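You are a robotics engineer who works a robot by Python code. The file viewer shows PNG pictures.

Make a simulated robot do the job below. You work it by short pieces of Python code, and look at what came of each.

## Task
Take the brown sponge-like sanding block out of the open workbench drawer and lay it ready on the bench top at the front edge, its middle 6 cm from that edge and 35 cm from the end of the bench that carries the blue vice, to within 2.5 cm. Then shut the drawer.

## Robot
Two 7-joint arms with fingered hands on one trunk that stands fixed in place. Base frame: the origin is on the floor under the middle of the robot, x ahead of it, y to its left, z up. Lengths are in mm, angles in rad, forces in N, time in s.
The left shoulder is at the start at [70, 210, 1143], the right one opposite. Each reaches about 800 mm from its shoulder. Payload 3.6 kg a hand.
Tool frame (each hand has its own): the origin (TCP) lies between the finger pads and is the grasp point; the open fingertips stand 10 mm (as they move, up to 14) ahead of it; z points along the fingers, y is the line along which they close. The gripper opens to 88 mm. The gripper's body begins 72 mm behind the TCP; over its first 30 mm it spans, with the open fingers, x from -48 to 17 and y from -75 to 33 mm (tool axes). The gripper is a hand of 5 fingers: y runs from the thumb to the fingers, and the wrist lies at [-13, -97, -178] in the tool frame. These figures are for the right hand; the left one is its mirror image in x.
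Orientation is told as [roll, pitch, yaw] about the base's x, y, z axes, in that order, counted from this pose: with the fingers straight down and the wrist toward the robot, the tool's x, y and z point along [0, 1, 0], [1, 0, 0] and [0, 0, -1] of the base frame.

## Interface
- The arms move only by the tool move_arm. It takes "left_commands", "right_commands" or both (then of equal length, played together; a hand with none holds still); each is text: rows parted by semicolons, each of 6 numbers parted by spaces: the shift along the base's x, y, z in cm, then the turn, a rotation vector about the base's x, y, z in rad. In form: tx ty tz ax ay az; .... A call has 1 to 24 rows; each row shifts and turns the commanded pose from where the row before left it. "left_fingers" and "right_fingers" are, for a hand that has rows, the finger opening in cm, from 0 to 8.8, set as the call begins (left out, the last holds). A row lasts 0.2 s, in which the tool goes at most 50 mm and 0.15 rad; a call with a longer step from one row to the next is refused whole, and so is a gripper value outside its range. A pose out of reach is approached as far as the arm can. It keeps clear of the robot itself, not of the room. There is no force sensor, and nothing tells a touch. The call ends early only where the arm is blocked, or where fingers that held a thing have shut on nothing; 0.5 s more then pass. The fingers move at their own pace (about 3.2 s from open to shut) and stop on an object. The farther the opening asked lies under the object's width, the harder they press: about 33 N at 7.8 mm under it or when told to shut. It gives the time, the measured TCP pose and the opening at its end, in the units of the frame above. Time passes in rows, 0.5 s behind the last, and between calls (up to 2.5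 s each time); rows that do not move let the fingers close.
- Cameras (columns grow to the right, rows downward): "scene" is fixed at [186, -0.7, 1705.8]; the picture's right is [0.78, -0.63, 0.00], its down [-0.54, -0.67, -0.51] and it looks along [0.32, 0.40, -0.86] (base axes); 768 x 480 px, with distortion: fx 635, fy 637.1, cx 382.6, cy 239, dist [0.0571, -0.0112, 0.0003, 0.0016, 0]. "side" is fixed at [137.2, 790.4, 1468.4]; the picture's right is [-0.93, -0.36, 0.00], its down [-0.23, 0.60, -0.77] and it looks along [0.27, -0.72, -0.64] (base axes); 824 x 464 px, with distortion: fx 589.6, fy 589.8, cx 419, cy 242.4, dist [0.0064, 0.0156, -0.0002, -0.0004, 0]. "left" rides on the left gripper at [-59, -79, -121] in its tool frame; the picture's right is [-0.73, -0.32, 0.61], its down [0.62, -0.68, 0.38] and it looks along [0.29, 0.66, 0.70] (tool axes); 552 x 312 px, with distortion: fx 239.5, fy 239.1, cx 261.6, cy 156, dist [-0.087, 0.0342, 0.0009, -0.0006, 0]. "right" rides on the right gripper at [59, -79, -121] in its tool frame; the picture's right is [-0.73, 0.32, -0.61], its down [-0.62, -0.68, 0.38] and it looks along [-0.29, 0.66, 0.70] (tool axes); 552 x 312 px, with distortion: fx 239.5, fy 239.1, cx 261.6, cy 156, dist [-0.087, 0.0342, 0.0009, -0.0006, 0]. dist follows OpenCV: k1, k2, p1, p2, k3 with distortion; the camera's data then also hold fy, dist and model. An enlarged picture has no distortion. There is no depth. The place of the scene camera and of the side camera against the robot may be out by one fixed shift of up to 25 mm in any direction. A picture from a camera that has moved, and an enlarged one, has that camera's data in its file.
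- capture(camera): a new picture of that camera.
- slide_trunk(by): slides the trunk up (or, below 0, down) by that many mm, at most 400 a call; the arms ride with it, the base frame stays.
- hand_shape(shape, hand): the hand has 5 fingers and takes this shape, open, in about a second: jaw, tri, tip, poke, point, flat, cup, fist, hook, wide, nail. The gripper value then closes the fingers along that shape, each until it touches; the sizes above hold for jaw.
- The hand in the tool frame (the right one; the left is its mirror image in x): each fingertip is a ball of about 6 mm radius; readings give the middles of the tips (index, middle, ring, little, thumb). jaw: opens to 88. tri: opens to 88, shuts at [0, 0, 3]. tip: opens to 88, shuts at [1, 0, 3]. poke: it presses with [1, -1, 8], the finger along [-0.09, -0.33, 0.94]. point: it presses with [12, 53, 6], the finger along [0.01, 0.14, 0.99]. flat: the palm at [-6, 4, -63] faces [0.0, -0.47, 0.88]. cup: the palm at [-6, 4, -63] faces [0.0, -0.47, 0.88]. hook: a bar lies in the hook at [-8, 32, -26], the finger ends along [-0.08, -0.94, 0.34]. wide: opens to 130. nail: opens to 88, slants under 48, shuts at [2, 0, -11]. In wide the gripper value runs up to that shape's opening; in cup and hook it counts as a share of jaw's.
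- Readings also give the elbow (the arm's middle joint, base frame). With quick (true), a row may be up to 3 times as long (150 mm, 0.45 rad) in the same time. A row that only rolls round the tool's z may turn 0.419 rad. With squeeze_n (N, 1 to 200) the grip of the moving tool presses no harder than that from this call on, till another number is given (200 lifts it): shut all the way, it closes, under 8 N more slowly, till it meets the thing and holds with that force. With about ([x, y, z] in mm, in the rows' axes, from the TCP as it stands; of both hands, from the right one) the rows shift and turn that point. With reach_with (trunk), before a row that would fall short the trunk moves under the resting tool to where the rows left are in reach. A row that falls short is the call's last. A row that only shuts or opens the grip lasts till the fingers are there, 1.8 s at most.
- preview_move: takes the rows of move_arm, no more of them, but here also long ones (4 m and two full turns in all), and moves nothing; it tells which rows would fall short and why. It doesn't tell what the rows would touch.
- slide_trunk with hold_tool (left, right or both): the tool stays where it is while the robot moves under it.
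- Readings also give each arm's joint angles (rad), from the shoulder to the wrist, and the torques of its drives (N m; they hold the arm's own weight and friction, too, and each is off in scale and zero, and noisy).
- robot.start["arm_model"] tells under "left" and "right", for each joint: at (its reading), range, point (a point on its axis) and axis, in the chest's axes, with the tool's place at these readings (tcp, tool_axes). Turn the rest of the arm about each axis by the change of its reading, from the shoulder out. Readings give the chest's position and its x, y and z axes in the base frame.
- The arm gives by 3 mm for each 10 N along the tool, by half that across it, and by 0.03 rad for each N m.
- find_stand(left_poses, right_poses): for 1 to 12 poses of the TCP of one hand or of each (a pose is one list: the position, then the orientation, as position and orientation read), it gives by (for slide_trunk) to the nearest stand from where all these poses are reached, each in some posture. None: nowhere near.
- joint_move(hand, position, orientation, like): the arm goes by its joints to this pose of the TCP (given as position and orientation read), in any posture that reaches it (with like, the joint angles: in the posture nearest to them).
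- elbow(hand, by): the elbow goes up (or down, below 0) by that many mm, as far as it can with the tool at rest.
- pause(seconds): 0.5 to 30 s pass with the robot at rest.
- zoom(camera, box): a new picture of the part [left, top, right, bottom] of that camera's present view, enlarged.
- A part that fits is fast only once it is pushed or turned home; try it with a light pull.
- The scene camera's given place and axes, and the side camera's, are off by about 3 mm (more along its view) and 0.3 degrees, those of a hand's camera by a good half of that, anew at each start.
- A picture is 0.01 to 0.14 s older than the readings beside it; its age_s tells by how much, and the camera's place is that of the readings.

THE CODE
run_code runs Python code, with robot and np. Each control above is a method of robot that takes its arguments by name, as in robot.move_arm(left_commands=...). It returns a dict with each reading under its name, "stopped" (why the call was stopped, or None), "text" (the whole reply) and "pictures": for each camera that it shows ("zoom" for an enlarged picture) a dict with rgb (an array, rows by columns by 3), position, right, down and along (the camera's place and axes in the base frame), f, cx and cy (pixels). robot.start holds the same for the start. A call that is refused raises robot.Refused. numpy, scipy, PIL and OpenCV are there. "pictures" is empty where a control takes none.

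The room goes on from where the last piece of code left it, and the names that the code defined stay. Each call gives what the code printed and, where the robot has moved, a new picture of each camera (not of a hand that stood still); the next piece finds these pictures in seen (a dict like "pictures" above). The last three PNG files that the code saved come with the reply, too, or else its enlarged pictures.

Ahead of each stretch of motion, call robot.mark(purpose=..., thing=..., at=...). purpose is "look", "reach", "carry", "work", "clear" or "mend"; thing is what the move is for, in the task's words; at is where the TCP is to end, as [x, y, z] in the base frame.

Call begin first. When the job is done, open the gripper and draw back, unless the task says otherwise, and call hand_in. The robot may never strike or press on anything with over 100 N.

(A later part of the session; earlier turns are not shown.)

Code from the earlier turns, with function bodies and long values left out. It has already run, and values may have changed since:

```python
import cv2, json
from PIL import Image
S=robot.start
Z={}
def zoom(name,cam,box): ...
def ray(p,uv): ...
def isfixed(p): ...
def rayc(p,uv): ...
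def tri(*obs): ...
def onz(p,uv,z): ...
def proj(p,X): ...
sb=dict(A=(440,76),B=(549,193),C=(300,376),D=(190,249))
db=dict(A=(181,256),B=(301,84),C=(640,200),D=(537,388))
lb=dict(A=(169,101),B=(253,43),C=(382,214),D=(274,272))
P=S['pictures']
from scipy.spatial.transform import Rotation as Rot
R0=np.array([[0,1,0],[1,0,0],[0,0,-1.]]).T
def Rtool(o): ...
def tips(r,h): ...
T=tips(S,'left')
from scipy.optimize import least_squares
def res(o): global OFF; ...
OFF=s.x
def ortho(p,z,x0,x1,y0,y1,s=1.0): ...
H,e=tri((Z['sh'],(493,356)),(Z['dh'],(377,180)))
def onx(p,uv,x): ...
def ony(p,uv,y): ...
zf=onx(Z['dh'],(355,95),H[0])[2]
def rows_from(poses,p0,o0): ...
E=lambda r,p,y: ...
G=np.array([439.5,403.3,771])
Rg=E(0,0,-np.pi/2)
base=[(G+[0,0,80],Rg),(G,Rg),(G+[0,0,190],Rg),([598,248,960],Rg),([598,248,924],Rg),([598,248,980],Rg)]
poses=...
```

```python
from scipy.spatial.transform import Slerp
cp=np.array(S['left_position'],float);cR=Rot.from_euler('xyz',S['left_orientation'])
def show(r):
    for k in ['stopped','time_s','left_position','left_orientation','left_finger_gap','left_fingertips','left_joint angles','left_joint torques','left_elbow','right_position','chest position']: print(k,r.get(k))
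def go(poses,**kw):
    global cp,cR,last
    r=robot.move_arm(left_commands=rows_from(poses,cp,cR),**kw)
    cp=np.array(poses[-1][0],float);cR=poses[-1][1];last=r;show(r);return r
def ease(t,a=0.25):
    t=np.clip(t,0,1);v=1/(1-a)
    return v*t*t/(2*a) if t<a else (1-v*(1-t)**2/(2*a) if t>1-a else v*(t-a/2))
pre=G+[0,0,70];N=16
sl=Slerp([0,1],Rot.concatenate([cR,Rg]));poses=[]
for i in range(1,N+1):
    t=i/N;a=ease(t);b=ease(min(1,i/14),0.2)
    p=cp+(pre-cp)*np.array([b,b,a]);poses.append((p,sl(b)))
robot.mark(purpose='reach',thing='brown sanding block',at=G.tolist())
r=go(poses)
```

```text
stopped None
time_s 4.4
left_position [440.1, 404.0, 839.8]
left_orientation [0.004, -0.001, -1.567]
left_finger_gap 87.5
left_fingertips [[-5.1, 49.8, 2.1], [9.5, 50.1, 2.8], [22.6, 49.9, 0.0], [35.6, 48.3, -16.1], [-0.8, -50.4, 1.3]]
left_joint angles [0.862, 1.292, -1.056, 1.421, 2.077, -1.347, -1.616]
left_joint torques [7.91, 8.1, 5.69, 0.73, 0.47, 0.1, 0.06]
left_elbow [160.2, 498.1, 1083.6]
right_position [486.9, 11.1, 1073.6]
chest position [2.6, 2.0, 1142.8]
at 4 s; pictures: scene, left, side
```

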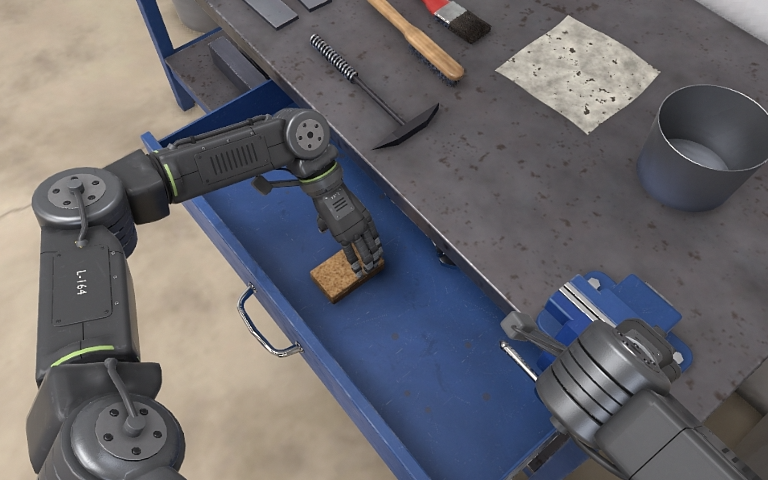

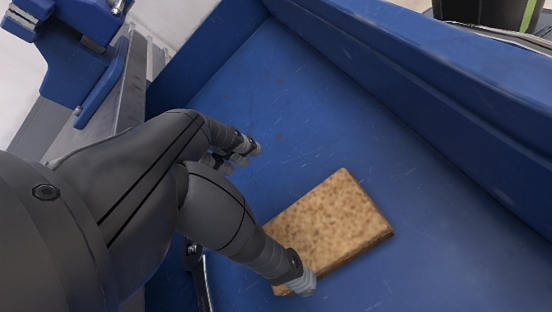

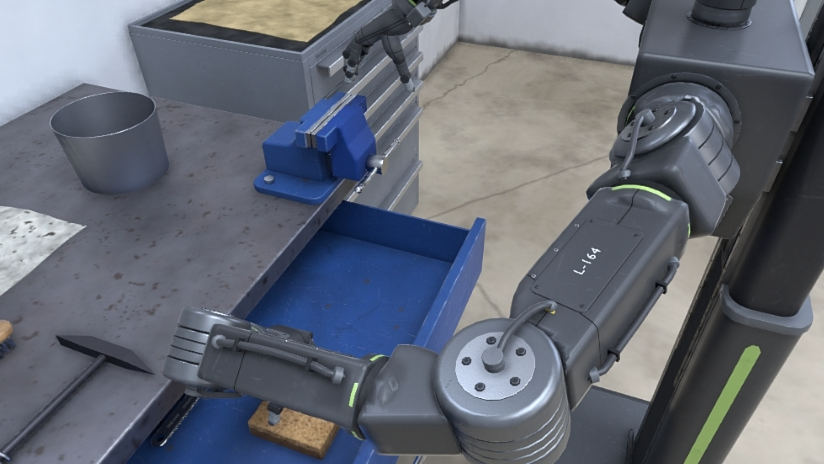

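```python
p=zoom('lb2','left',[240,150,420,310])
im=p['rgb'].copy()
Cn={k:tri((Z['sb'],sb[k]),(Z['db'],db[k]))[0] for k in 'ABCD'}
im=cv2.resize(im,None,fx=2,fy=2,interpolation=cv2.INTER_CUBIC)
for k,X in Cn.items():
    for z in [X[2],753.3]:
        uv=proj(p,[X[0],X[1],z]);print(k,uv);cv2.circle(im,tuple(int(v) for v in uv*2+.5),3,(255,0,0),-1)
Image.fromarray(im).save('c.png')
p=zoom('sf2','scene',[320,220,410,300])
im=p['rgb'].copy()
for t in tips(last,'left'): cv2.circle(im,tuple(int(v) for v in proj(p,t)),22,(255,0,0),1)
Image.fromarray(im).save('sf2.png')
p=zoom('df2','side',[330,20,440,110])
im=p['rgb'].copy()
for t in tips(last,'right'): cv2.circle(im,tuple(int(v) for v in proj(p,t)),19,(255,0,0),1)
Image.fromarray(im).save('df2.png')
```

```text
lb2 {'position': array([379.3, 483.1, 961.5]), 'right': array([-0.7,  0.3, -0.6]), 'down': array([ 0.6,  0.7, -0.4]), 'along': array([ 0.3, -0.7, -0.7]), 'f': 446.3, 'cx': 141.0, 'cy': 11.8, 'age_s': 0.027, 'rgb': (315, 552, 3)}
A [162.1 265. ]
A [195.3 264.4]
B [121.9 142.4]
B [152.6 151. ]
C [292.6  14.2]
C [312.   33.8]
D [385.5 128.5]
D [400.7 141.8]
sf2 {'position': array([ 186. ,   -0.7, 1705.8]), 'right': array([ 0.8, -0.6,  0. ]), 'down': array([-0.5, -0.7, -0.5]), 'along': array([ 0.3,  0.4, -0.9]), 'f': 3827.2, 'cx': 489.9, 'cy': 113.9, 'age_s': 0.049, 'rgb': (480, 768, 3)}
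df2 {'position': array([ 137.2,  790.4, 1468.4]), 'right': array([-0.9, -0.4,  0. ]), 'down': array([-0.2,  0.6, -0.8]), 'along': array([ 0.3, -0.7, -0.6]), 'f': 3020.7, 'cx': 585.9, 'cy': 1137.2, 'age_s': 0.085, 'rgb': (460, 824, 3)}
at 4 s; pictures: c.png, sf2.png, df2.png
```

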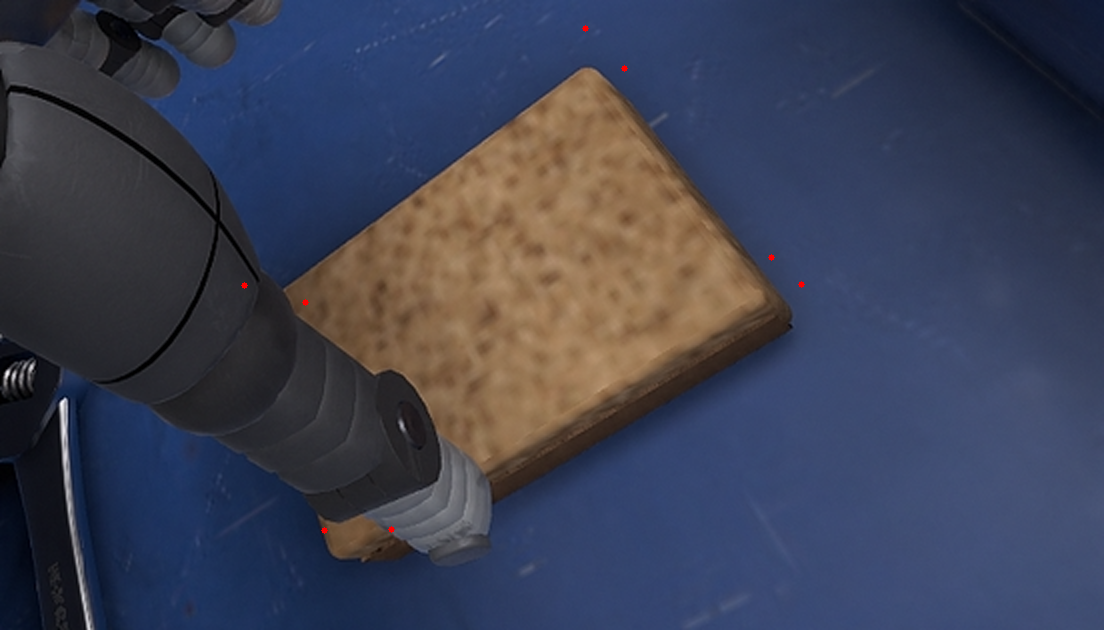

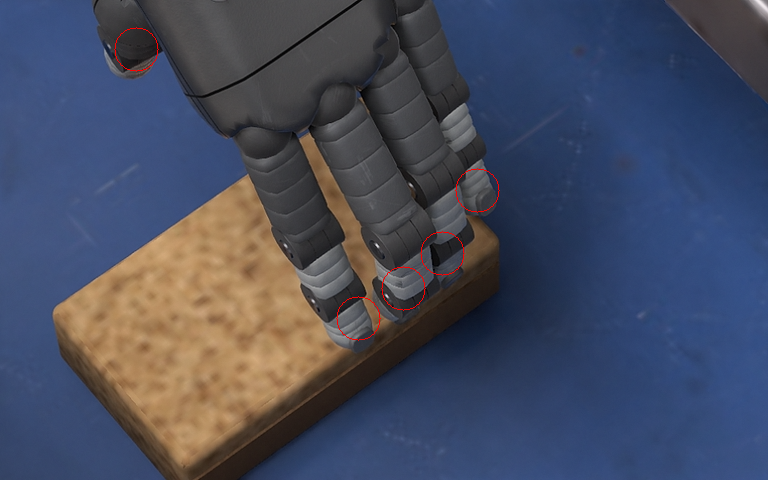

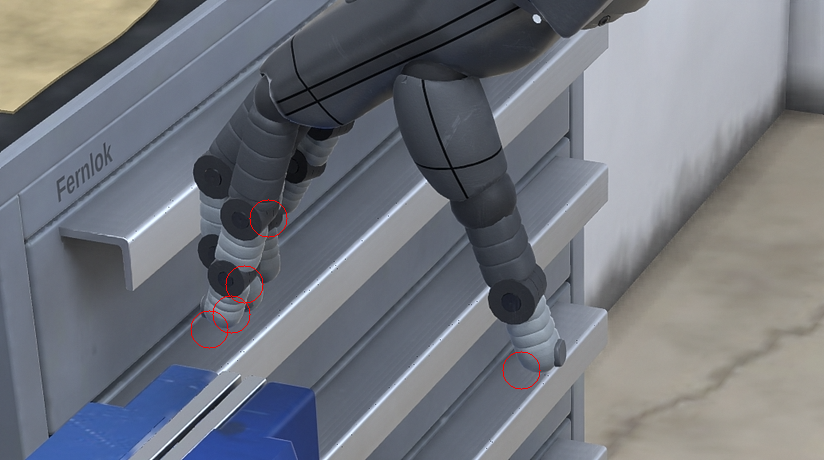

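```python
lb2=dict(A=(166.5,280),C=(293,32),D=(384,149))
for k in lb2: print(k,tri((Z['lb'],lb[k]),(Z['lb2'],lb2[k])),onz(Z['lb2'],lb2[k],780))
L1=last
TL1=tips(L1,'left');TR1=tips(L1,'right')
def camid(p):
    pos=np.array(p['position'])
    if np.linalg.norm(pos-[186,-.7,1705.8])<1: return 0
    if np.linalg.norm(pos-[137.2,790.4,1468.4])<1: return 1
    return 3 if pos[1]<100 else 2
pts=[[('sb',sb[k]),('db',db[k]),('lb',lb[k])]+([('lb2',lb2[k])] if k in lb2 else []) for k in 'ABCD']
pts+=[[('se',(578,72)),('de',(196,79)),('le',(162.5,84))],[('se',(398,98)),('de',(264,188))],[('se',(276,125)),('de',(336,267))],[('se',(127,103)),('de',(346,404))],
[('sv',(233,210)),('df',(582,252)),('rv',(120,181)),('le',(447,68))],[('sb',(648,131)),('db',(142,109))],[('sb',(306,405)),('db',(648,254))],[('sh',(493,356)),('dh',(377,180))],
[('sb',(281,397)),('db',(646,284)),('lb',(379,232)),('lb2',(328.5,59.5))],[('db',(540,439)),('lb2',(396,163))]]
known=[('sf',(187,387),T[4]),('df',(697,358),T[4]),('sf',(557,178),T[0]),('df',(197,276),T[0]),('df',(147,299),T[1]),('sf2',(350,328),TL1[0]),('sf2',(402,302),TL1[1]),('sf2',(478,195),TL1[3]),('sf2',(129,55),TL1[4]),('df2',(537,352),TR1[4]),('df2',(222,312),TR1[0])]
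def adj(p,x):
    c=camid(p);q=dict(p);M=np.array([p['right'],p['down'],p['along']]).T
    t=x[3+6*c:6+6*c];w=x[6+6*c:9+6*c]
    q['position']=np.array(p['position'])+M@t+(x[:3] if c<2 else 0)
    M=M@Rot.from_rotvec(w/1000).as_matrix();q['right'],q['down'],q['along']=M.T
    return q
def pr(q,X):
    d=X-q['position'];z=d@q['along']
    return np.array([q['f']*(d@q['right'])/z+q['cx'],q['f']*(d@q['down'])/z+q['cy']]),z
def res2(x):
    r=list(x[:3]/25)
    for c in range(4):
        r+=list(x[3+6*c:6+6*c]/(np.array([2,2,3]) if c<2 else np.array([1.2,1.2,1.8])))+list(x[6+6*c:9+6*c]/(4 if c<2 else 3))
    for i,ob in enumerate(pts):
        X=x[27+3*i:30+3*i]
        for n,uv in ob:
            u,z=pr(adj(Z[n],x),X);r+=list((u-uv)/(2.0))
    for n,uv,X in known:
        u,z=pr(adj(Z[n],x),X);r+=list((u-uv)*z/Z[n]['f']/2.0)
    return np.array(r)
x0=np.concatenate([OFF,np.zeros(24)]+[tri(*[(Z[n],uv) for n,uv in ob])[0] for ob in pts])
s2=least_squares(res2,x0)
print(s2.x[:3]);print(s2.x[3:27].reshape(4,6));print(s2.x[27:].reshape(-1,3));print(res2(s2.x))
```

```text
A (array([500.9, 438.5, 775.5]), [0.2, 0.2]) [498.2 439.6 780. ]
C (array([393.2, 375.8, 770.8]), [2.0, 2.0]) [394.4 380.5 780. ]
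D (array([393.6, 438.1, 773.8]), [0.7, 0.7]) [393.8 439.4 780. ]
[-13.  -20.   -2.6]
[[-0.1 -0.6  1.6  2.7  1.5  0.1]
 [ 0.9 -0.6  0.7 -6.2 -6.9  2.3]
 [-0.5 -1.7 -1.7  1.8  0.6  1. ]
 [ 0.3  0.3  0.5 -0.4  0.6 -0.3]]
[[501.8 437.  775.7]
 [502.  376.2 775.2]
 [393.3 375.1 773.8]
 [392.9 436.9 775.1]
 [858.  293.8 903. ]
 [732.9 364.4 902.3]
 [642.6 403.7 902.9]
 [563.9 486.  910.3]
 [479.8 115.7 948.4]
 [555.9 385.3 747.9]
 [393.9 375.8 748.5]
 [301.6 331.6 799.8]
 [390.1 384.2 747.6]
 [394.5 437.7 750. ]]
[-0.5 -0.8 -0.1 -0.1 -0.3  0.5  0.7  0.4  0.   0.4 -0.3  0.2 -1.6 -1.7
  0.6 -0.4 -1.5 -0.9  0.6  0.2  0.3  0.3  0.3  0.3 -0.1  0.2 -0.1  0.
 -0.   0.1  0.3  0.3  0.4 -0.8 -0.1  0.2 -0.1 -0.  -0.1  0.1  0.4  0.
  0.3  0.8  0.2 -1.6 -1.2  0.2 -0.3  0.1 -0.1 -0.7  0.1  0.5  0.8 -0.1
 -0.5 -0.1  0.2 -0.1  0.  -0.2 -0.5  0.1 -0.2  0.1  0.1  0.1 -0.2  0.1
  0.1 -0.2  0.4 -0.2 -0.1 -1.  -0.2 -0.7  0.2  0.3  0.3  1.2 -0.8  0.4
 -0.6  0.5  0.2 -0.5  0.6 -0.6 -0.2 -0.1  0.1 -0.1 -0.   0.4 -0.2 -0.2
 -0.1  0.3  0.6  0.2 -0.  -0.2  0.1  0.  -0.3  0.3 -0.1 -0.3  0.7  0.3
  0.1  2.3 -3.1  3.1 -1.   0.4 -0.3 -0.4 -0.8 -0.7  0.4  0.3  0.2 -0.5
  0.  -0.3 -0. ]
at 4 s; pictures: none, as the robot has not moved
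```

```python
CAL=s2.x[:27].copy();OFF=np.zeros(3)
_proj=proj
def rayc(p,uv): return ray(adj(p,CAL),uv)
def proj(p,X): return _proj(adj(p,CAL),X)
zt=902.6
print('front se',[onz(Z['se'],uv,zt) for uv in [(60,66),(200,208),(415,425)]])
print('front de',[onz(Z['de'],uv,zt) for uv in [(345,453),(575,191),(712,31)]])
print('front le',[onz(Z['le'],uv,zt) for uv in [(120,288),(310,137),(440,33)]])
print('end sv',[onz(Z['sv'],uv,zt) for uv in [(624,362),(690,295),(766,217)]])
print('end dv',[onz(Z['dv'],uv,zt) for uv in [(100,54),(260,85),(555,144)]])
G=np.array([443.0,405.8,767.0])
st=cp.copy()
poses=[(st+(G-st)*np.array([ease(min(1,i/3)),ease(min(1,i/3)),ease(i/5,.35)]),Rg) for i in range(1,6)]
robot.mark(purpose='reach',thing='brown sanding block',at=G.tolist())
r=go(poses)
r=go([(G,Rg)],left_fingers=0,squeeze_n=12)
```

```text
front se [array([550.7, 552.8, 902.6]), array([548.7, 382.1, 902.6]), array([546.6, 160.3, 902.6])]
front de [array([548.9, 507.5, 902.6]), array([546. , 296.5, 902.6]), array([545.9, 114.9, 902.6])]
front le [array([545.7, 534.7, 902.6]), array([546.5, 215.3, 902.6]), array([547.6,  57.7, 902.6])]
end sv [array([ 616.3, -101.6,  902.6]), array([ 684.1, -102. ,  902.6]), array([ 767.6, -102.2,  902.6])]
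end dv [array([1244.3,  -94. ,  902.6]), array([1056.9,  -95.2,  902.6]), array([746.3, -94.3, 902.6])]
stopped None
time_s 5.9
left_position [442.0, 406.1, 768.2]
left_orientation [0.004, -0.003, -1.567]
left_finger_gap 87.5
left_fingertips [[-5.1, 49.8, 2.1], [9.5, 50.1, 2.8], [22.6, 49.9, 0.0], [35.6, 48.3, -16.1], [-0.8, -50.4, 1.3]]
left_joint angles [0.757, 1.176, -1.073, 1.258, 2.056, -1.271, -1.752]
left_joint torques [8.2, 7.96, 5.52, 0.11, 0.31, 0.08, -0.02]
left_elbow [176.6, 482.3, 1049.7]
right_position [486.9, 11.1, 1073.6]
chest position [2.6, 2.0, 1142.8]
stopped None
time_s 8.0
left_position [442.0, 406.2, 768.2]
left_orientation [0.004, -0.001, -1.567]
left_finger_gap 57.5
left_fingertips [[-4.3, 34.8, 2.7], [9.0, 35.6, 2.6], [23.0, 35.2, 0.1], [35.6, 34.4, -9.9], [-0.9, -34.5, 3.2]]
left_joint angles [0.757, 1.176, -1.073, 1.258, 2.054, -1.271, -1.752]
left_joint torques [8.37, 8.11, 5.26, 0.47, 0.4, 0.03, -0.02]
left_elbow [176.6, 482.3, 1049.7]
right_position [487.0, 11.0, 1073.5]
chest position [2.6, 2.0, 1142.8]
at 8 s; pictures: scene, left, side
```

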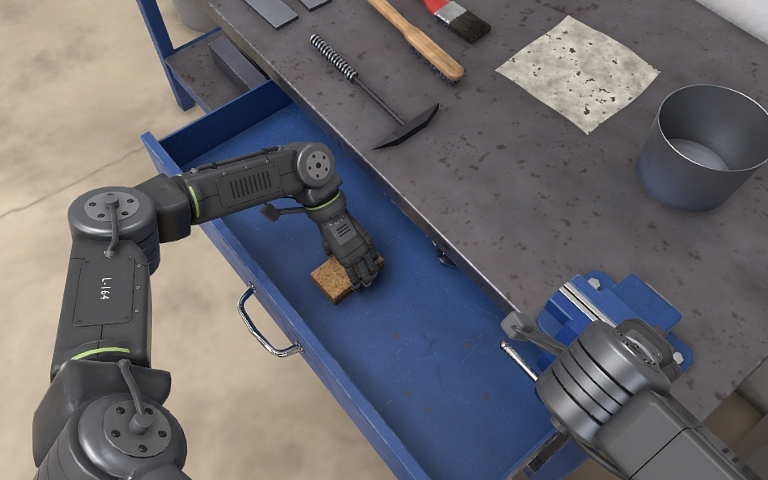

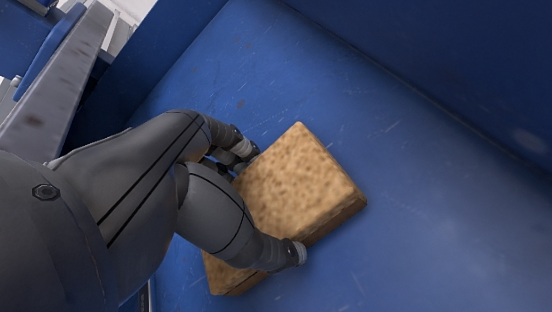

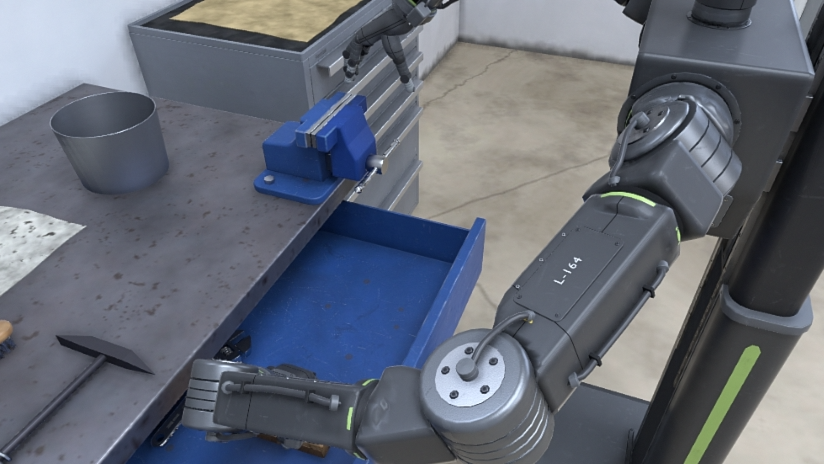

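```python
L2=last
zoom('sg','scene',[295,225,405,315]);zoom('lg','left',[180,100,390,310])
from scipy.interpolate import BSpline
def bez(ctrl,N,a=0.25):
    ctrl=np.array(ctrl,float);k=min(3,len(ctrl)-1);n=len(ctrl)
    kn=np.r_[np.zeros(k),np.linspace(0,1,n-k+1),np.ones(k)]
    c=BSpline(kn,ctrl,k)(np.linspace(0,1,600));s=np.r_[0,np.cumsum(np.linalg.norm(np.diff(c,axis=0),axis=1))]
    return [np.array([np.interp(ease(i/N,a)*s[-1],s,c[:,j]) for j in range(3)]) for i in range(1,N+1)]
PL=np.array([602.5,250.5,767+902.6-748.3])
path=bez([G,G+[-3,0,90],[440,385,950],[520,310,985],[602.5,252,985],PL+[0,0,22]],16)
for q in path: print(q)
print(robot.preview_move(left_commands=rows_from([(q,Rg) for q in path+[PL]],cp,cR))['text'])
```

```text
sg {'position': array([ 186. ,   -0.7, 1705.8]), 'right': array([ 0.8, -0.6,  0. ]), 'down': array([-0.5, -0.7, -0.5]), 'along': array([ 0.3,  0.4, -0.9]), 'f': 3399.7, 'cx': 558.5, 'cy': 74.5, 'age_s': 0.074, 'rgb': (480, 768, 3)}
lg {'position': array([382.1, 484.3, 888. ]), 'right': array([-0.7,  0.3, -0.6]), 'down': array([ 0.6,  0.7, -0.4]), 'along': array([ 0.3, -0.7, -0.7]), 'f': 343.5, 'cx': 240.0, 'cy': 82.8, 'age_s': 0.052, 'rgb': (315, 552, 3)}
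[442.9 405.8 771.2]
[442.5 405.7 783.7]
[441.9 405.1 804.6]
[441.4 403.3 833.9]
[441.8 399.3 867.1]
[444.4 392.  899.6]
[452.  379.5 929.5]
[467.3 361.5 953. ]
[488.7 340.6 967.8]
[513.2 319.4 976.3]
[539.1 298.8 980.9]
[565.7 278.6 981.4]
[588.3 261.8 974.1]
[599.8 253.  959.5]
[602.4 250.8 947.5]
[602.5 250.5 943.3]
every row is in reach
left fingertips at the last pose, as now bent (base frame): [[596.0, 215.0, 919.0], [610.0, 215.0, 919.0], [624.0, 215.0, 922.0], [637.0, 216.0, 932.0], [600.0, 285.0, 919.0]]
at 8 s; pictures: scene, side, sg.png, lg.png
```

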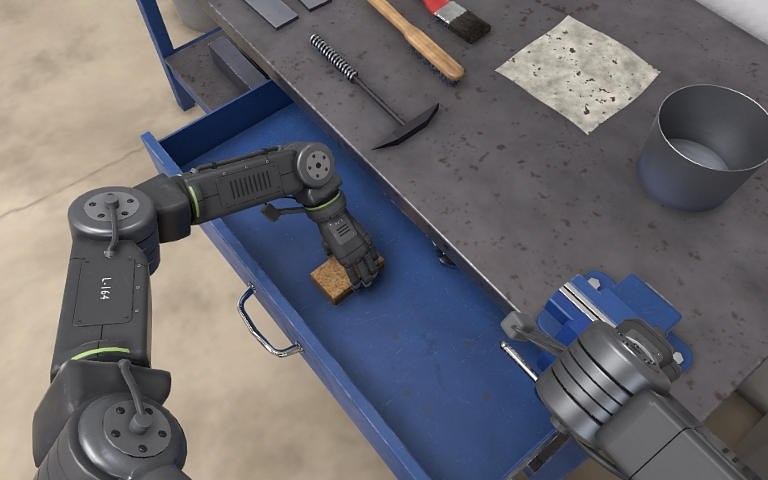

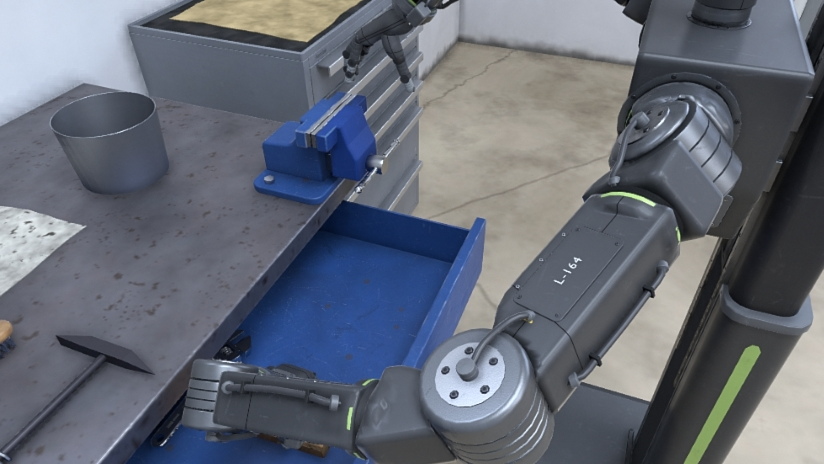

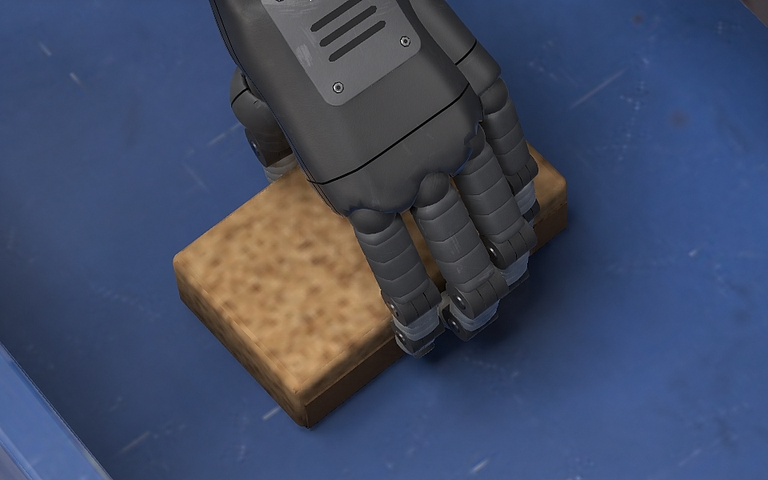

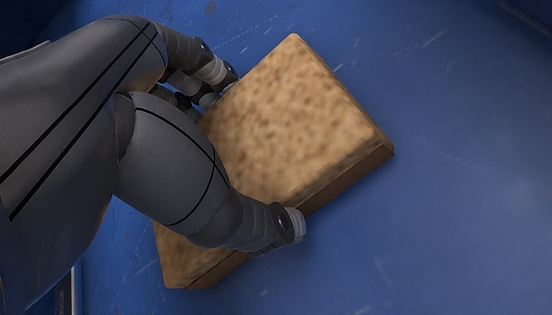

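```python
robot.mark(purpose='carry',thing='brown sanding block',at=PL.tolist())
r=go([(q,Rg) for q in path]);L3=r
for n,c,w in [('sp','scene',70),('dp','side',75)]:
    u=proj(P[c],cp);zoom(n,c,[int(u[0]-w),int(u[1]-50),int(u[0]+w),int(u[1]+60)])
zoom('lp','left',[180,100,390,310])
```

```text
stopped None
time_s 11.8
left_position [600.4, 249.5, 943.0]
left_orientation [-0.001, -0.003, -1.567]
left_finger_gap 57.7
left_fingertips [[-4.3, 34.8, 2.7], [9.0, 35.6, 2.6], [23.0, 35.2, 0.1], [35.7, 33.3, -9.9], [-0.5, -35.1, 2.7]]
left_joint angles [1.593, 0.716, -1.696, 0.972, 2.288, -1.353, -1.415]
left_joint torques [14.7, -0.24, 5.49, -0.62, 0.41, 0.24, 0.04]
left_elbow [321.0, 392.2, 1144.9]
right_position [487.0, 11.0, 1073.6]
chest position [4.1, 1.6, 1142.6]
sp {'position': array([ 186. ,   -0.7, 1705.8]), 'right': array([ 0.8, -0.6,  0. ]), 'down': array([-0.5, -0.7, -0.5]), 'along': array([ 0.3,  0.4, -0.9]), 'f': 2782.9, 'cx': -110.5, 'cy': 287.8, 'age_s': 0.089, 'rgb': (480, 768, 3)}
dp {'position': array([ 137.2,  790.4, 1468.4]), 'right': array([-0.9, -0.4,  0. ]), 'down': array([-0.2,  0.6, -0.8]), 'along': array([ 0.3, -0.7, -0.6]), 'f': 2466.4, 'cx': 1163.6, 'cy': 281.5, 'age_s': 0.059, 'rgb': (460, 824, 3)}
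lp {'position': array([ 541.8,  328.6, 1063.5]), 'right': array([-0.7,  0.3, -0.6]), 'down': array([ 0.6,  0.7, -0.4]), 'along': array([ 0.3, -0.7, -0.7]), 'f': 343.5, 'cx': 240.0, 'cy': 82.8, 'age_s': 0.034, 'rgb': (315, 552, 3)}
at 12 s; pictures: scene, left, side, sp.png, dp.png, lp.png
```

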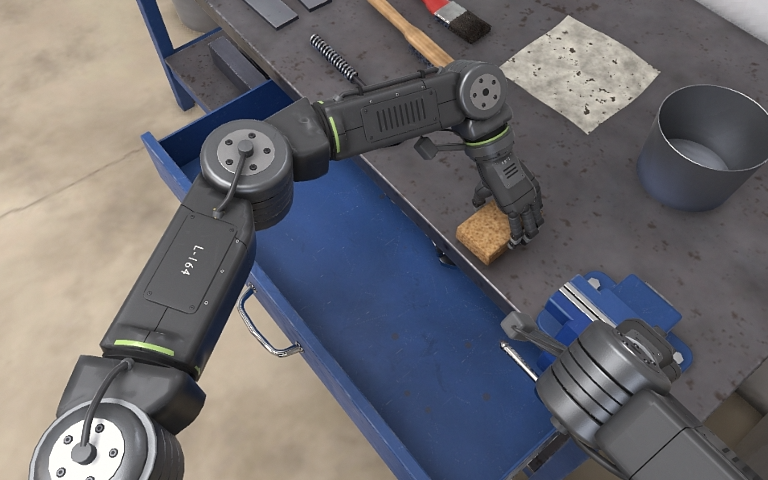

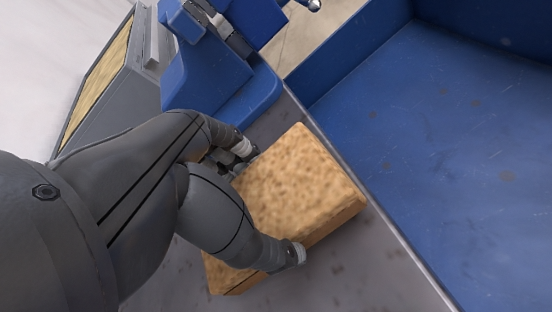

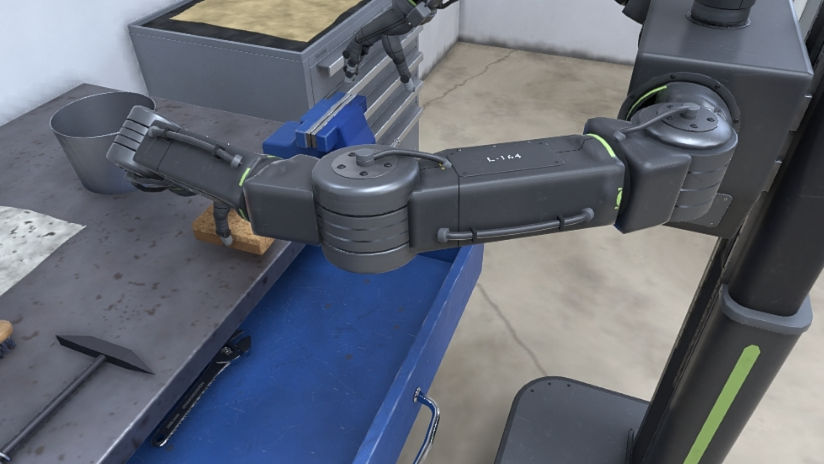

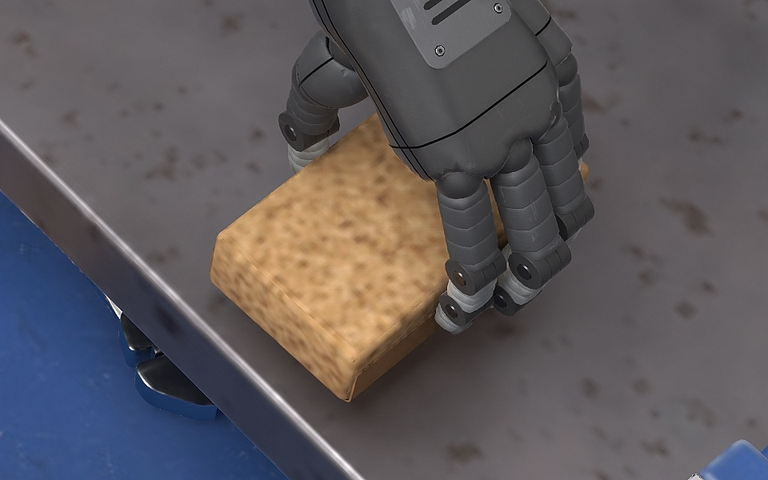

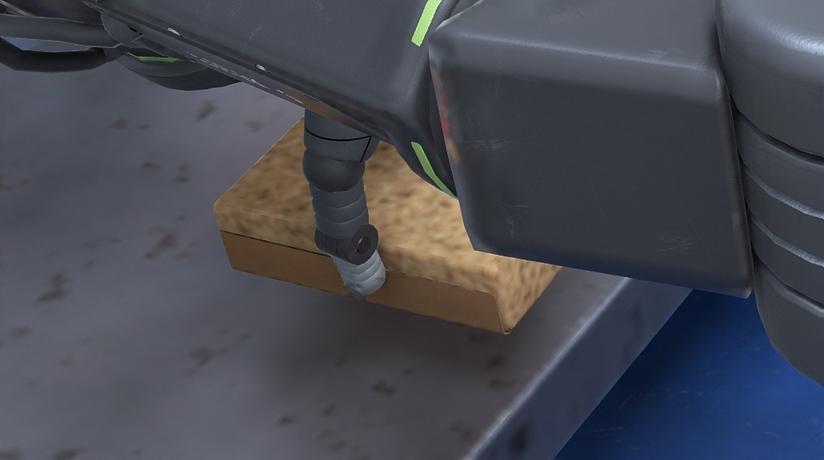

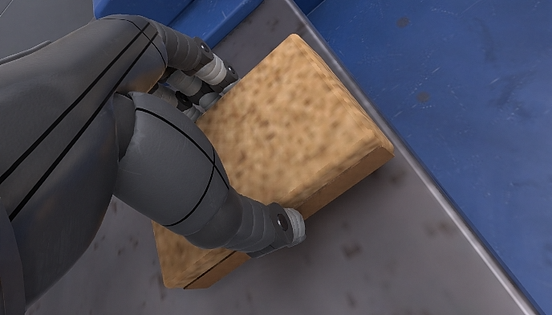

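```python
print('D bottom',tri((Z['sp'],(210,279)),(Z['dp'],(507,335))),tri((Z['sp'],(210,279)),(Z['dp'],(507,335)),(Z['lp'],(395,156))))
print('D top',tri((Z['sp'],(217,235)),(Z['dp'],(497,268))))
zb=tri((Z['sp'],(210,279)),(Z['dp'],(507,335)))[0][2]
print('A bot',onz(Z['dp'],(232,268),zb),'C bot',onz(Z['sp'],(348,403),zb))
print('edge',onz(Z['lp'],(530,312),zt),onz(Z['lp'],(400,140),zt),onz(Z['sp'],(180,302),zt),onz(Z['dp'],(545,372),zt))
```

```text
D bottom (array([551.8, 276.9, 925.4]), [0.0, 0.0]) (array([552.4, 277.5, 924.6]), [0.3, 1.1, 1.3])
D top (array([550.1, 276.3, 954.5]), [0.2, 0.2])
A bot [659.3 280.6 925.4] C bot [554.6 215.3 925.4]
edge [550.5 335.6 902.6] [548.8 266.2 902.6] [549.  285.3 902.6] [547.2 267.9 902.6]
at 12 s; pictures: none, as the robot has not moved
```

```python
PL=np.array([602.5,251.5,920.0]);st=cp.copy()
robot.mark(purpose='carry',thing='brown sanding block',at=PL.tolist())
r=go([(st+(PL-st)*a,Rg) for a in [.3,.65,.9,1]])
robot.mark(purpose='clear',thing='brown sanding block',at=PL.tolist())
r=go([(PL,Rg)],left_fingers=8.2);L4=r
```

```text
stopped None
time_s 13.0
left_position [601.4, 251.3, 921.0]
left_orientation [-0.001, -0.003, -1.567]
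left_finger_gap 57.5
left_fingertips [[-5.7, 33.7, 2.8], [9.0, 35.6, 2.6], [23.0, 35.2, 0.1], [35.7, 33.3, -9.9], [-0.5, -35.1, 2.7]]
left_joint angles [1.546, 0.709, -1.686, 0.951, 2.279, -1.33, -1.447]
left_joint torques [14.9, -0.14, 5.2, -0.87, 0.39, 0.24, -0.03]
left_elbow [322.3, 388.3, 1135.1]
right_position [487.0, 11.0, 1073.5]
chest position [4.1, 1.6, 1142.6]
stopped None
time_s 14.4
left_position [601.3, 251.2, 921.0]
left_orientation [-0.001, -0.003, -1.567]
left_finger_gap 81.4
left_fingertips [[-5.9, 46.3, 2.9], [9.0, 46.9, 4.4], [23.0, 47.0, -0.3], [35.4, 45.6, -15.0], [0.5, -46.4, 2.1]]
left_joint angles [1.546, 0.709, -1.686, 0.951, 2.279, -1.33, -1.447]
left_joint torques [14.79, 0.2, 5.03, -0.8, 0.44, 0.13, 0.03]
left_elbow [320.8, 389.1, 1135.8]
right_position [487.0, 11.0, 1073.5]
chest position [4.0, 1.6, 1142.6]
at 14 s; pictures: scene, left, side
```

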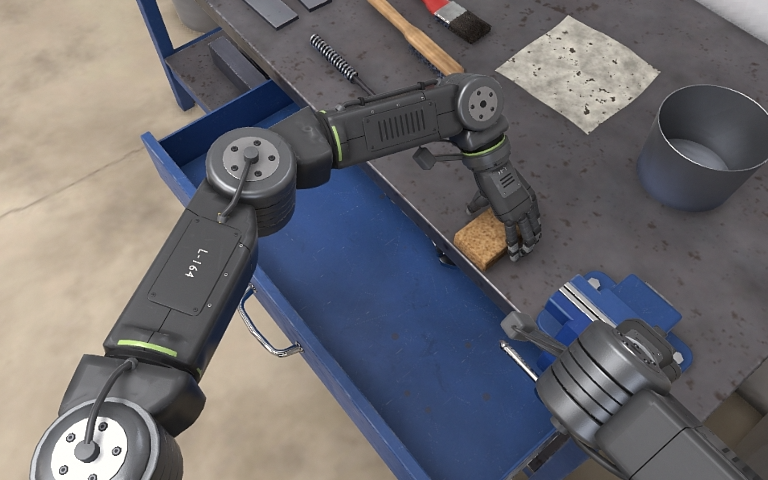

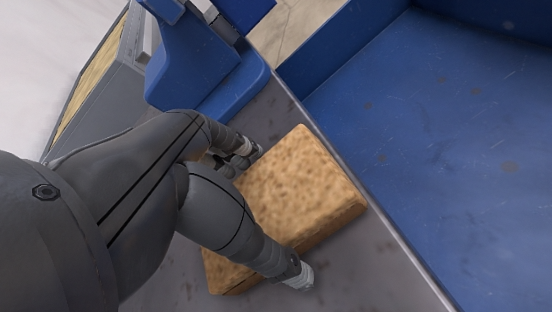

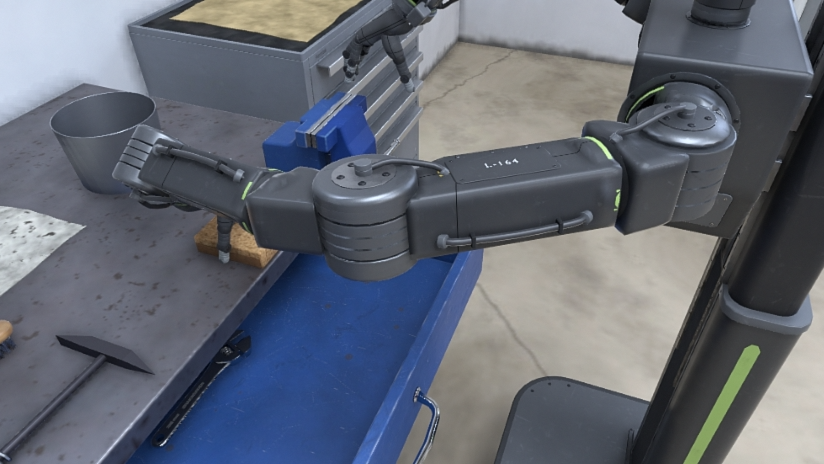

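```python
zoom('sl2','scene',[130,0,330,130])
zoom('sr2','scene',[490,400,610,480])
zoom('rr2','right',[120,170,290,312])
```

```text
sl2 {'position': array([ 186. ,   -0.7, 1705.8]), 'right': array([ 0.8, -0.6,  0. ]), 'down': array([-0.5, -0.7, -0.5]), 'along': array([ 0.3,  0.4, -0.9]), 'f': 2367.3, 'cx': 948.5, 'cy': 881.3, 'age_s': 0.1, 'rgb': (480, 768, 3)}
sr2 {'position': array([ 186. ,   -0.7, 1705.8]), 'right': array([ 0.8, -0.6,  0. ]), 'down': array([-0.5, -0.7, -0.5]), 'along': array([ 0.3,  0.4, -0.9]), 'f': 3846.5, 'cx': -617.9, 'cy': -960.6, 'age_s': 0.1, 'rgb': (480, 768, 3)}
rr2 {'position': array([ 408.1,   70.3, 1194.6]), 'right': array([ 0.3, -0.7,  0.6]), 'down': array([-0.7, -0.6, -0.4]), 'along': array([ 0.7, -0.3, -0.7]), 'f': 503.0, 'cx': 401.0, 'cy': -29.6, 'age_s': 0.027, 'rgb': (315, 552, 3)}
at 14 s; pictures: sl2.png, sr2.png, rr2.png
```

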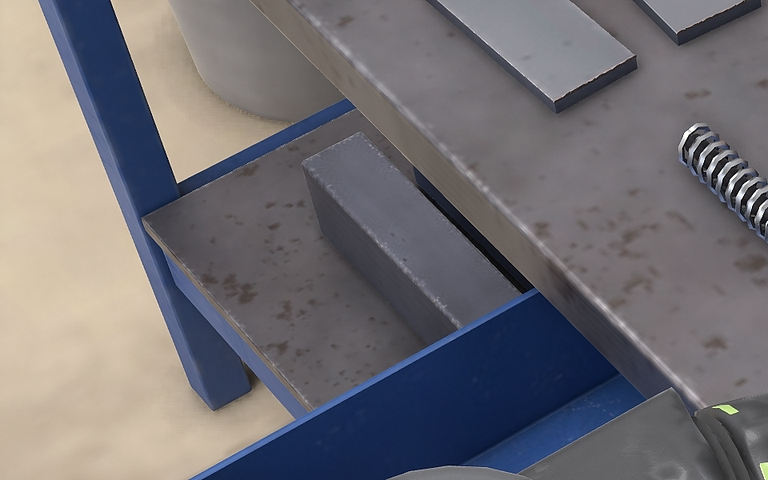

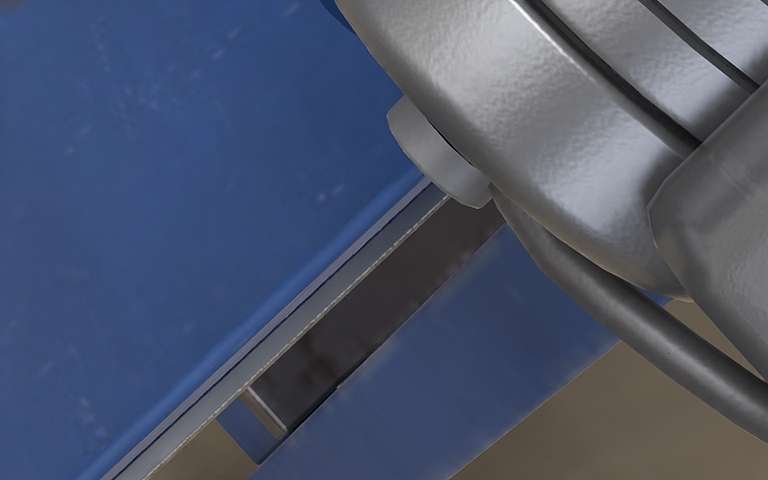

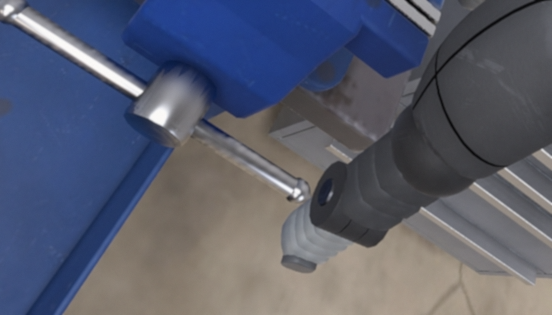

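```python
print('leg foot',[onz(Z['sl2'],uv,0) for uv in [(190,384),(214,411),(251,391)]])
print('housing corner',[onz(Z['sl2'],(417,184),z) for z in [740,750,760]])
print('top lower edge',onx(Z['sl2'],(410,165),548))
print('bench corner rr2',onz(Z['rr2'],(378,142),zt))
for y in [396,520]:
 for pit,yaw in [(-0.3,0),(-0.4,0),(-0.5,0),(-0.3,-0.2),(-0.4,-0.2),(-0.5,-0.2),(-0.4,-0.4)]:
    Rp=E(0,pit,yaw);xs=205 if y<400 else 245;xe=520 if y<400 else 570
    Rm=Slerp([0,1],Rot.concatenate([Rg,Rp]))(0.7)
    poses=[(PL+[0,0,50],Rg),([xs+30,y,930],Rm),([xs,y,800],Rp),([xe,y,800],Rp)]
    print(y,pit,yaw,robot.preview_move(left_commands=rows_from(poses,cp,cR))['text'].split('left fingertips')[0].strip())
```

```text
leg foot [array([ 607.7, 1658.5,    0. ]), array([ 608.1, 1614. ,    0. ]), array([ 648.4, 1613.9,   -0. ])]
housing corner [array([597.6, 981.4, 740. ]), array([593.2, 971. , 750. ]), array([588.8, 960.5, 760. ])]
top lower edge [548.  867.  863.1]
bench corner rr2 [547.9 -91.1 902.6]
396 -0.3 0 left hand would fall short: row 4 (row 4: joint 5 at its end (1 is at the shoulder); short by 88.0 mm and 0.0 rad; another posture of the arm reaches the last pose; with reach_with the robot looks for a place from which the rows are in reach)
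396 -0.4 0 left hand would fall short: row 3 (row 3: joint 2, 5 at its end (1 is at the shoulder); short by 30.0 mm and 0.105 rad; another posture of the arm reaches the last pose; with reach_with the robot looks for a place from which the rows are in reach)
396 -0.5 0 left hand would fall short: row 3, 4 (row 3: joint 2, 5 at its end (1 is at the shoulder); short by 66.0 mm and 0.244 rad; another posture of the arm reaches the last pose; with reach_with the robot looks for a place from which the rows are in reach)
396 -0.3 -0.2 every row is in reach
396 -0.4 -0.2 every row is in reach
396 -0.5 -0.2 left hand would fall short: row 3, 4 (row 3: joint 2, 5 at its end (1 is at the shoulder); short by 22.0 mm and 0.07 rad; another posture of the arm reaches the last pose; with reach_with the robot looks for a place from which the rows are in reach)
396 -0.4 -0.4 left hand would fall short: row 4 (row 4: joint 3, 5 at its end (1 is at the shoulder); short by 135.0 mm and 0.0 rad; another posture of the arm reaches the last pose; with reach_with the robot looks for a place from which the rows are in reach)
520 -0.3 0 every row is in reach
520 -0.4 0 every row is in reach
520 -0.5 0 left hand would fall short: row 4 (row 4: joint 3 at its end (1 is at the shoulder); short by 192.0 mm and 0.0 rad; another posture of the arm reaches the last pose; with reach_with the robot looks for a place from which the rows are in reach)
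520 -0.3 -0.2 left hand would fall short: row 4 (row 4: joint 3, 5 at its end (1 is at the shoulder); short by 133.0 mm and 0.0 rad; another posture of the arm reaches the last pose; with reach_with the robot looks for a place from which the rows are in reach)
520 -0.4 -0.2 left hand would fall short: row 4 (row 4: joint 1, 3 at its end (1 is at the shoulder); short by 113.0 mm and 0.0 rad; another posture of the arm reaches the last pose; with reach_with the robot looks for a place from which the rows are in reach)
520 -0.5 -0.2 left hand would fall short: row 4 (row 4: joint 1, 3 at its end (1 is at the shoulder); short by 106.0 mm and 0.0 rad; another posture of the arm reaches the last pose; with reach_with the robot looks for a place from which the rows are in reach)
520 -0.4 -0.4 left hand would fall short: row 4 (row 4: joint 1, 3 at its end (1 is at the shoulder); short by 131.0 mm and 0.0 rad; another posture of the arm reaches the last pose; with reach_with the robot looks for a place from which the rows are in reach)
at 14 s; pictures: scene, side
```

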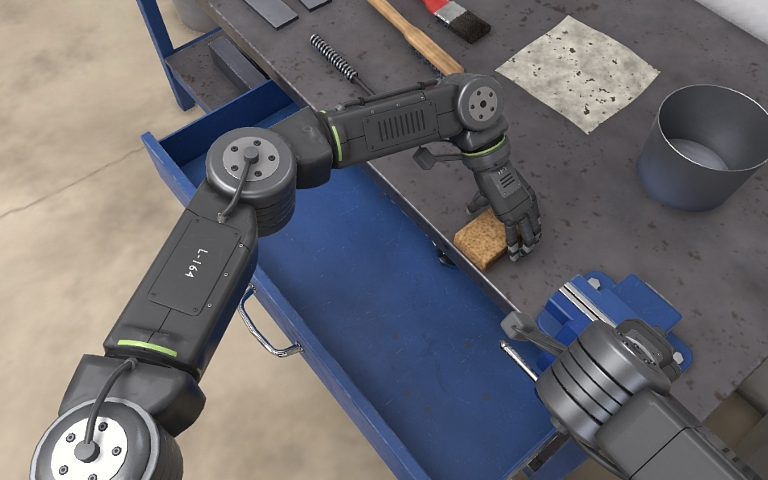

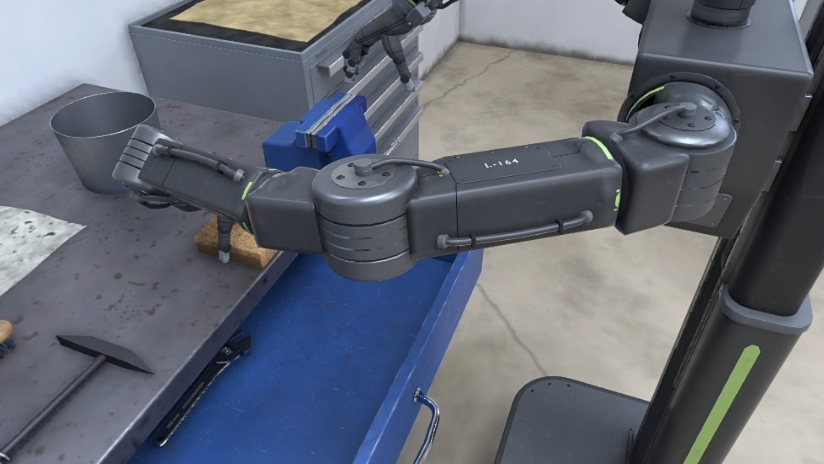

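```python
def totool(r,X): return Rtool(r['left_orientation']).T@(X-np.array(r['left_position']))
for n,uv,y in [('PIP',(521,133),368.5),('DIP',(551,169),369),('tip',(557,178),375.8),('MCP',(468,62),374)]:
    print(n,totool(S,ony(Z['sf'],uv,y)))
for n,uv,x in [('PIP',(458,275),588.5),('DIP',(453,312),589),('MCP',(462,185),595)]:
    print(n,totool(L3,onx(Z['sp'],uv,x)))
def totoolR(r,X): return Rtool(r['right_orientation']).T@(X-np.array(r['right_position']))
for n,uv,y in [('PIP',(237,219),24),('DIP',(224,280),23.5),('tip',(222,312),16.5),('MCP',(275,110),18)]:
    print('R',n,totoolR(L1,ony(Z['df2'],uv,y)))
AM=S['arm_model']['left']
def fk(q):
    R=np.eye(3);t=np.zeros(3);Pn=[]
    for i in range(7):
        p=np.array(AM['point'][i]);Pn.append(R@p+t)
        Ri=Rot.from_rotvec(np.array(AM['axis'][i])*(q[i]-AM['at'][i])).as_matrix()
        t=t+R@(p-Ri@p);R=R@Ri
    c=np.array([3,1.6,1142.7])
    return R@AM['tcp']+t+c,R@np.array(AM['tool_axes']).T,np.array(Pn)+c
print(fk(last['left_joint angles'])[0])
lo,hi=np.array(AM['range']).T
def ik(p,Q,q0):
    Rt=Q.as_matrix()@R0
    def f(q):
        a,b,_=fk(q);return np.r_[(a-p),300*Rot.from_matrix(b@Rt.T).as_rotvec(),2*(q-q0)]
    s=least_squares(f,np.clip(q0,lo+1e-3,hi-1e-3),bounds=(lo,hi));return s.x,np.linalg.norm(s.fun[:6])
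np.set_printoptions(precision=2)
for y in [390]:
 for pit,yaw in [(0,0),(-0.15,0),(0,-0.3),(-0.15,-0.3),(-0.3,-0.3),(0,-0.5),(-0.2,-0.5)]:
    Rp=E(0,pit,yaw);xs=195;xe=525
    Rm=Slerp([0,1],Rot.concatenate([Rg,Rp]))(0.7)
    poses=[(PL+[0,0,50],Rg),([xs+40,y,920],Rm),([xs,y,775],Rp),([xe,y,775],Rp)]
    print(y,pit,yaw,robot.preview_move(left_commands=rows_from(poses,cp,cR))['text'].split('left fingertips')[0].strip())
    q=np.array(last['left_joint angles']);p0,Q0=cp,cR
    for p1,Q1 in poses:
        s_=Slerp([0,1],Rot.concatenate([Q0,Q1]))
        for t in np.linspace(0,1,6)[1:]: q,e=ik(p0+(np.array(p1)-p0)*t,s_(t),q)
        p0,Q0=np.array(p1,float),Q1
        if p1[2]<950: print('    ',q,round(e,1),fk(q)[2][3])
```

```text
PIP [-12.5  36.8 -31.1]
DIP [-12.   43.7 -12.6]
tip [-5.1 49.1  1.3]
MCP [ -7.   29.2 -55.4]
PIP [-12.1  37.7 -29.9]
DIP [-11.6  39.9  -9.9]
MCP [ -5.6  25.7 -59.7]
R PIP [ 12.8  36.2 -31.6]
R DIP [ 12.3  42.5 -11.8]
R tip [ 5.3 48.   2.2]
R MCP [  6.9  24.4 -63.1]
[598.6 250.7 924.7]
390 0 0 every row is in reach
     [ 1.57  2.4  -1.77  2.47  1.72 -0.87 -0.52] 0.0 [-135.57  439.11 1137.28]
     [ 1.76  2.57 -2.46  2.4   0.79 -0.56  0.08] 0.0 [-167.82  392.86 1074.74]
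     [ 1.77  1.1  -2.5   1.65  0.71 -0.36  1.28] 0.0 [ 225.85  476.53 1151.09]
390 -0.15 0 every row is in reach
     [ 1.56  2.47 -1.81  2.46  1.81 -0.76 -0.69] 0.0 [-151.22  423.95 1137.46]
     [ 1.67  2.57 -2.51  2.36  0.7  -0.27  0.13] 0.1 [-173.41  391.84 1094.57]
     [ 1.69  1.17 -2.45  1.71  0.16 -0.39  1.72] 0.0 [ 208.04  486.2  1138.41]
390 0 -0.3 every row is in reach
     [ 1.58  2.34 -1.76  2.4   1.87 -0.95 -0.78] 0.0 [-122.46  450.22 1134.99]
     [ 1.71  2.47 -2.4   2.32  1.26 -0.54 -0.49] 0.0 [-152.26  416.03 1089.54]
     [ 1.71  1.13 -2.43  1.56  1.5  -0.21  0.21] 0.1 [ 219.25  480.38 1143.06]
390 -0.15 -0.3 every row is in reach
     [ 1.59  2.4  -1.8   2.38  1.98 -0.88 -0.95] 0.0 [-136.05  438.54 1133.51]
     [ 1.69  2.52 -2.43  2.26  1.62 -0.39 -0.91] 0.0 [-163.56  403.78 1092.22]
     [ 1.66  1.2  -2.4   1.6   0.55 -0.06  1.09] 0.0 [ 201.52  489.22 1133.51]
390 -0.3 -0.3 every row is in reach
     [ 1.6   2.45 -1.86  2.35  2.11 -0.84 -1.13] 0.0 [-147.08  427.73 1128.22]
     [ 1.7   2.57 -2.48  2.19  2.2  -0.36 -1.53] 0.0 [-171.43  392.45 1087.5 ]
     [ 1.51  1.26 -2.28  1.61  1.97  0.15 -0.41] 0.1 [ 184.21  495.76 1118.09]
390 0 -0.5 every row is in reach
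     [ 1.59  2.3  -1.76  2.35  1.95 -1.02 -0.93] 0.0 [-112.02  458.24 1134.  ]
     [ 1.64  2.37 -2.36  2.26  1.53 -0.52 -0.82] 0.0 [-132.07  439.6  1108.01]
     [ 1.56  1.17 -2.2   1.47  2.07 -0.33 -0.59] 0.0 [ 211.76  483.73 1124.63]
390 -0.2 -0.5 every row is in reach
     [ 1.59  2.36 -1.81  2.31  2.1  -0.95 -1.14] 0.0 [-126.99  446.36 1131.76]
     [ 1.76  2.52 -2.41  2.17  1.94 -0.58 -1.33] 0.0 [-158.95  405.08 1078.11]
     [ 1.4   1.25 -2.07  1.49  2.74 -0.2  -1.33] 0.0 [ 187.43  493.57 1109.55]
at 14 s; pictures: scene, side
```

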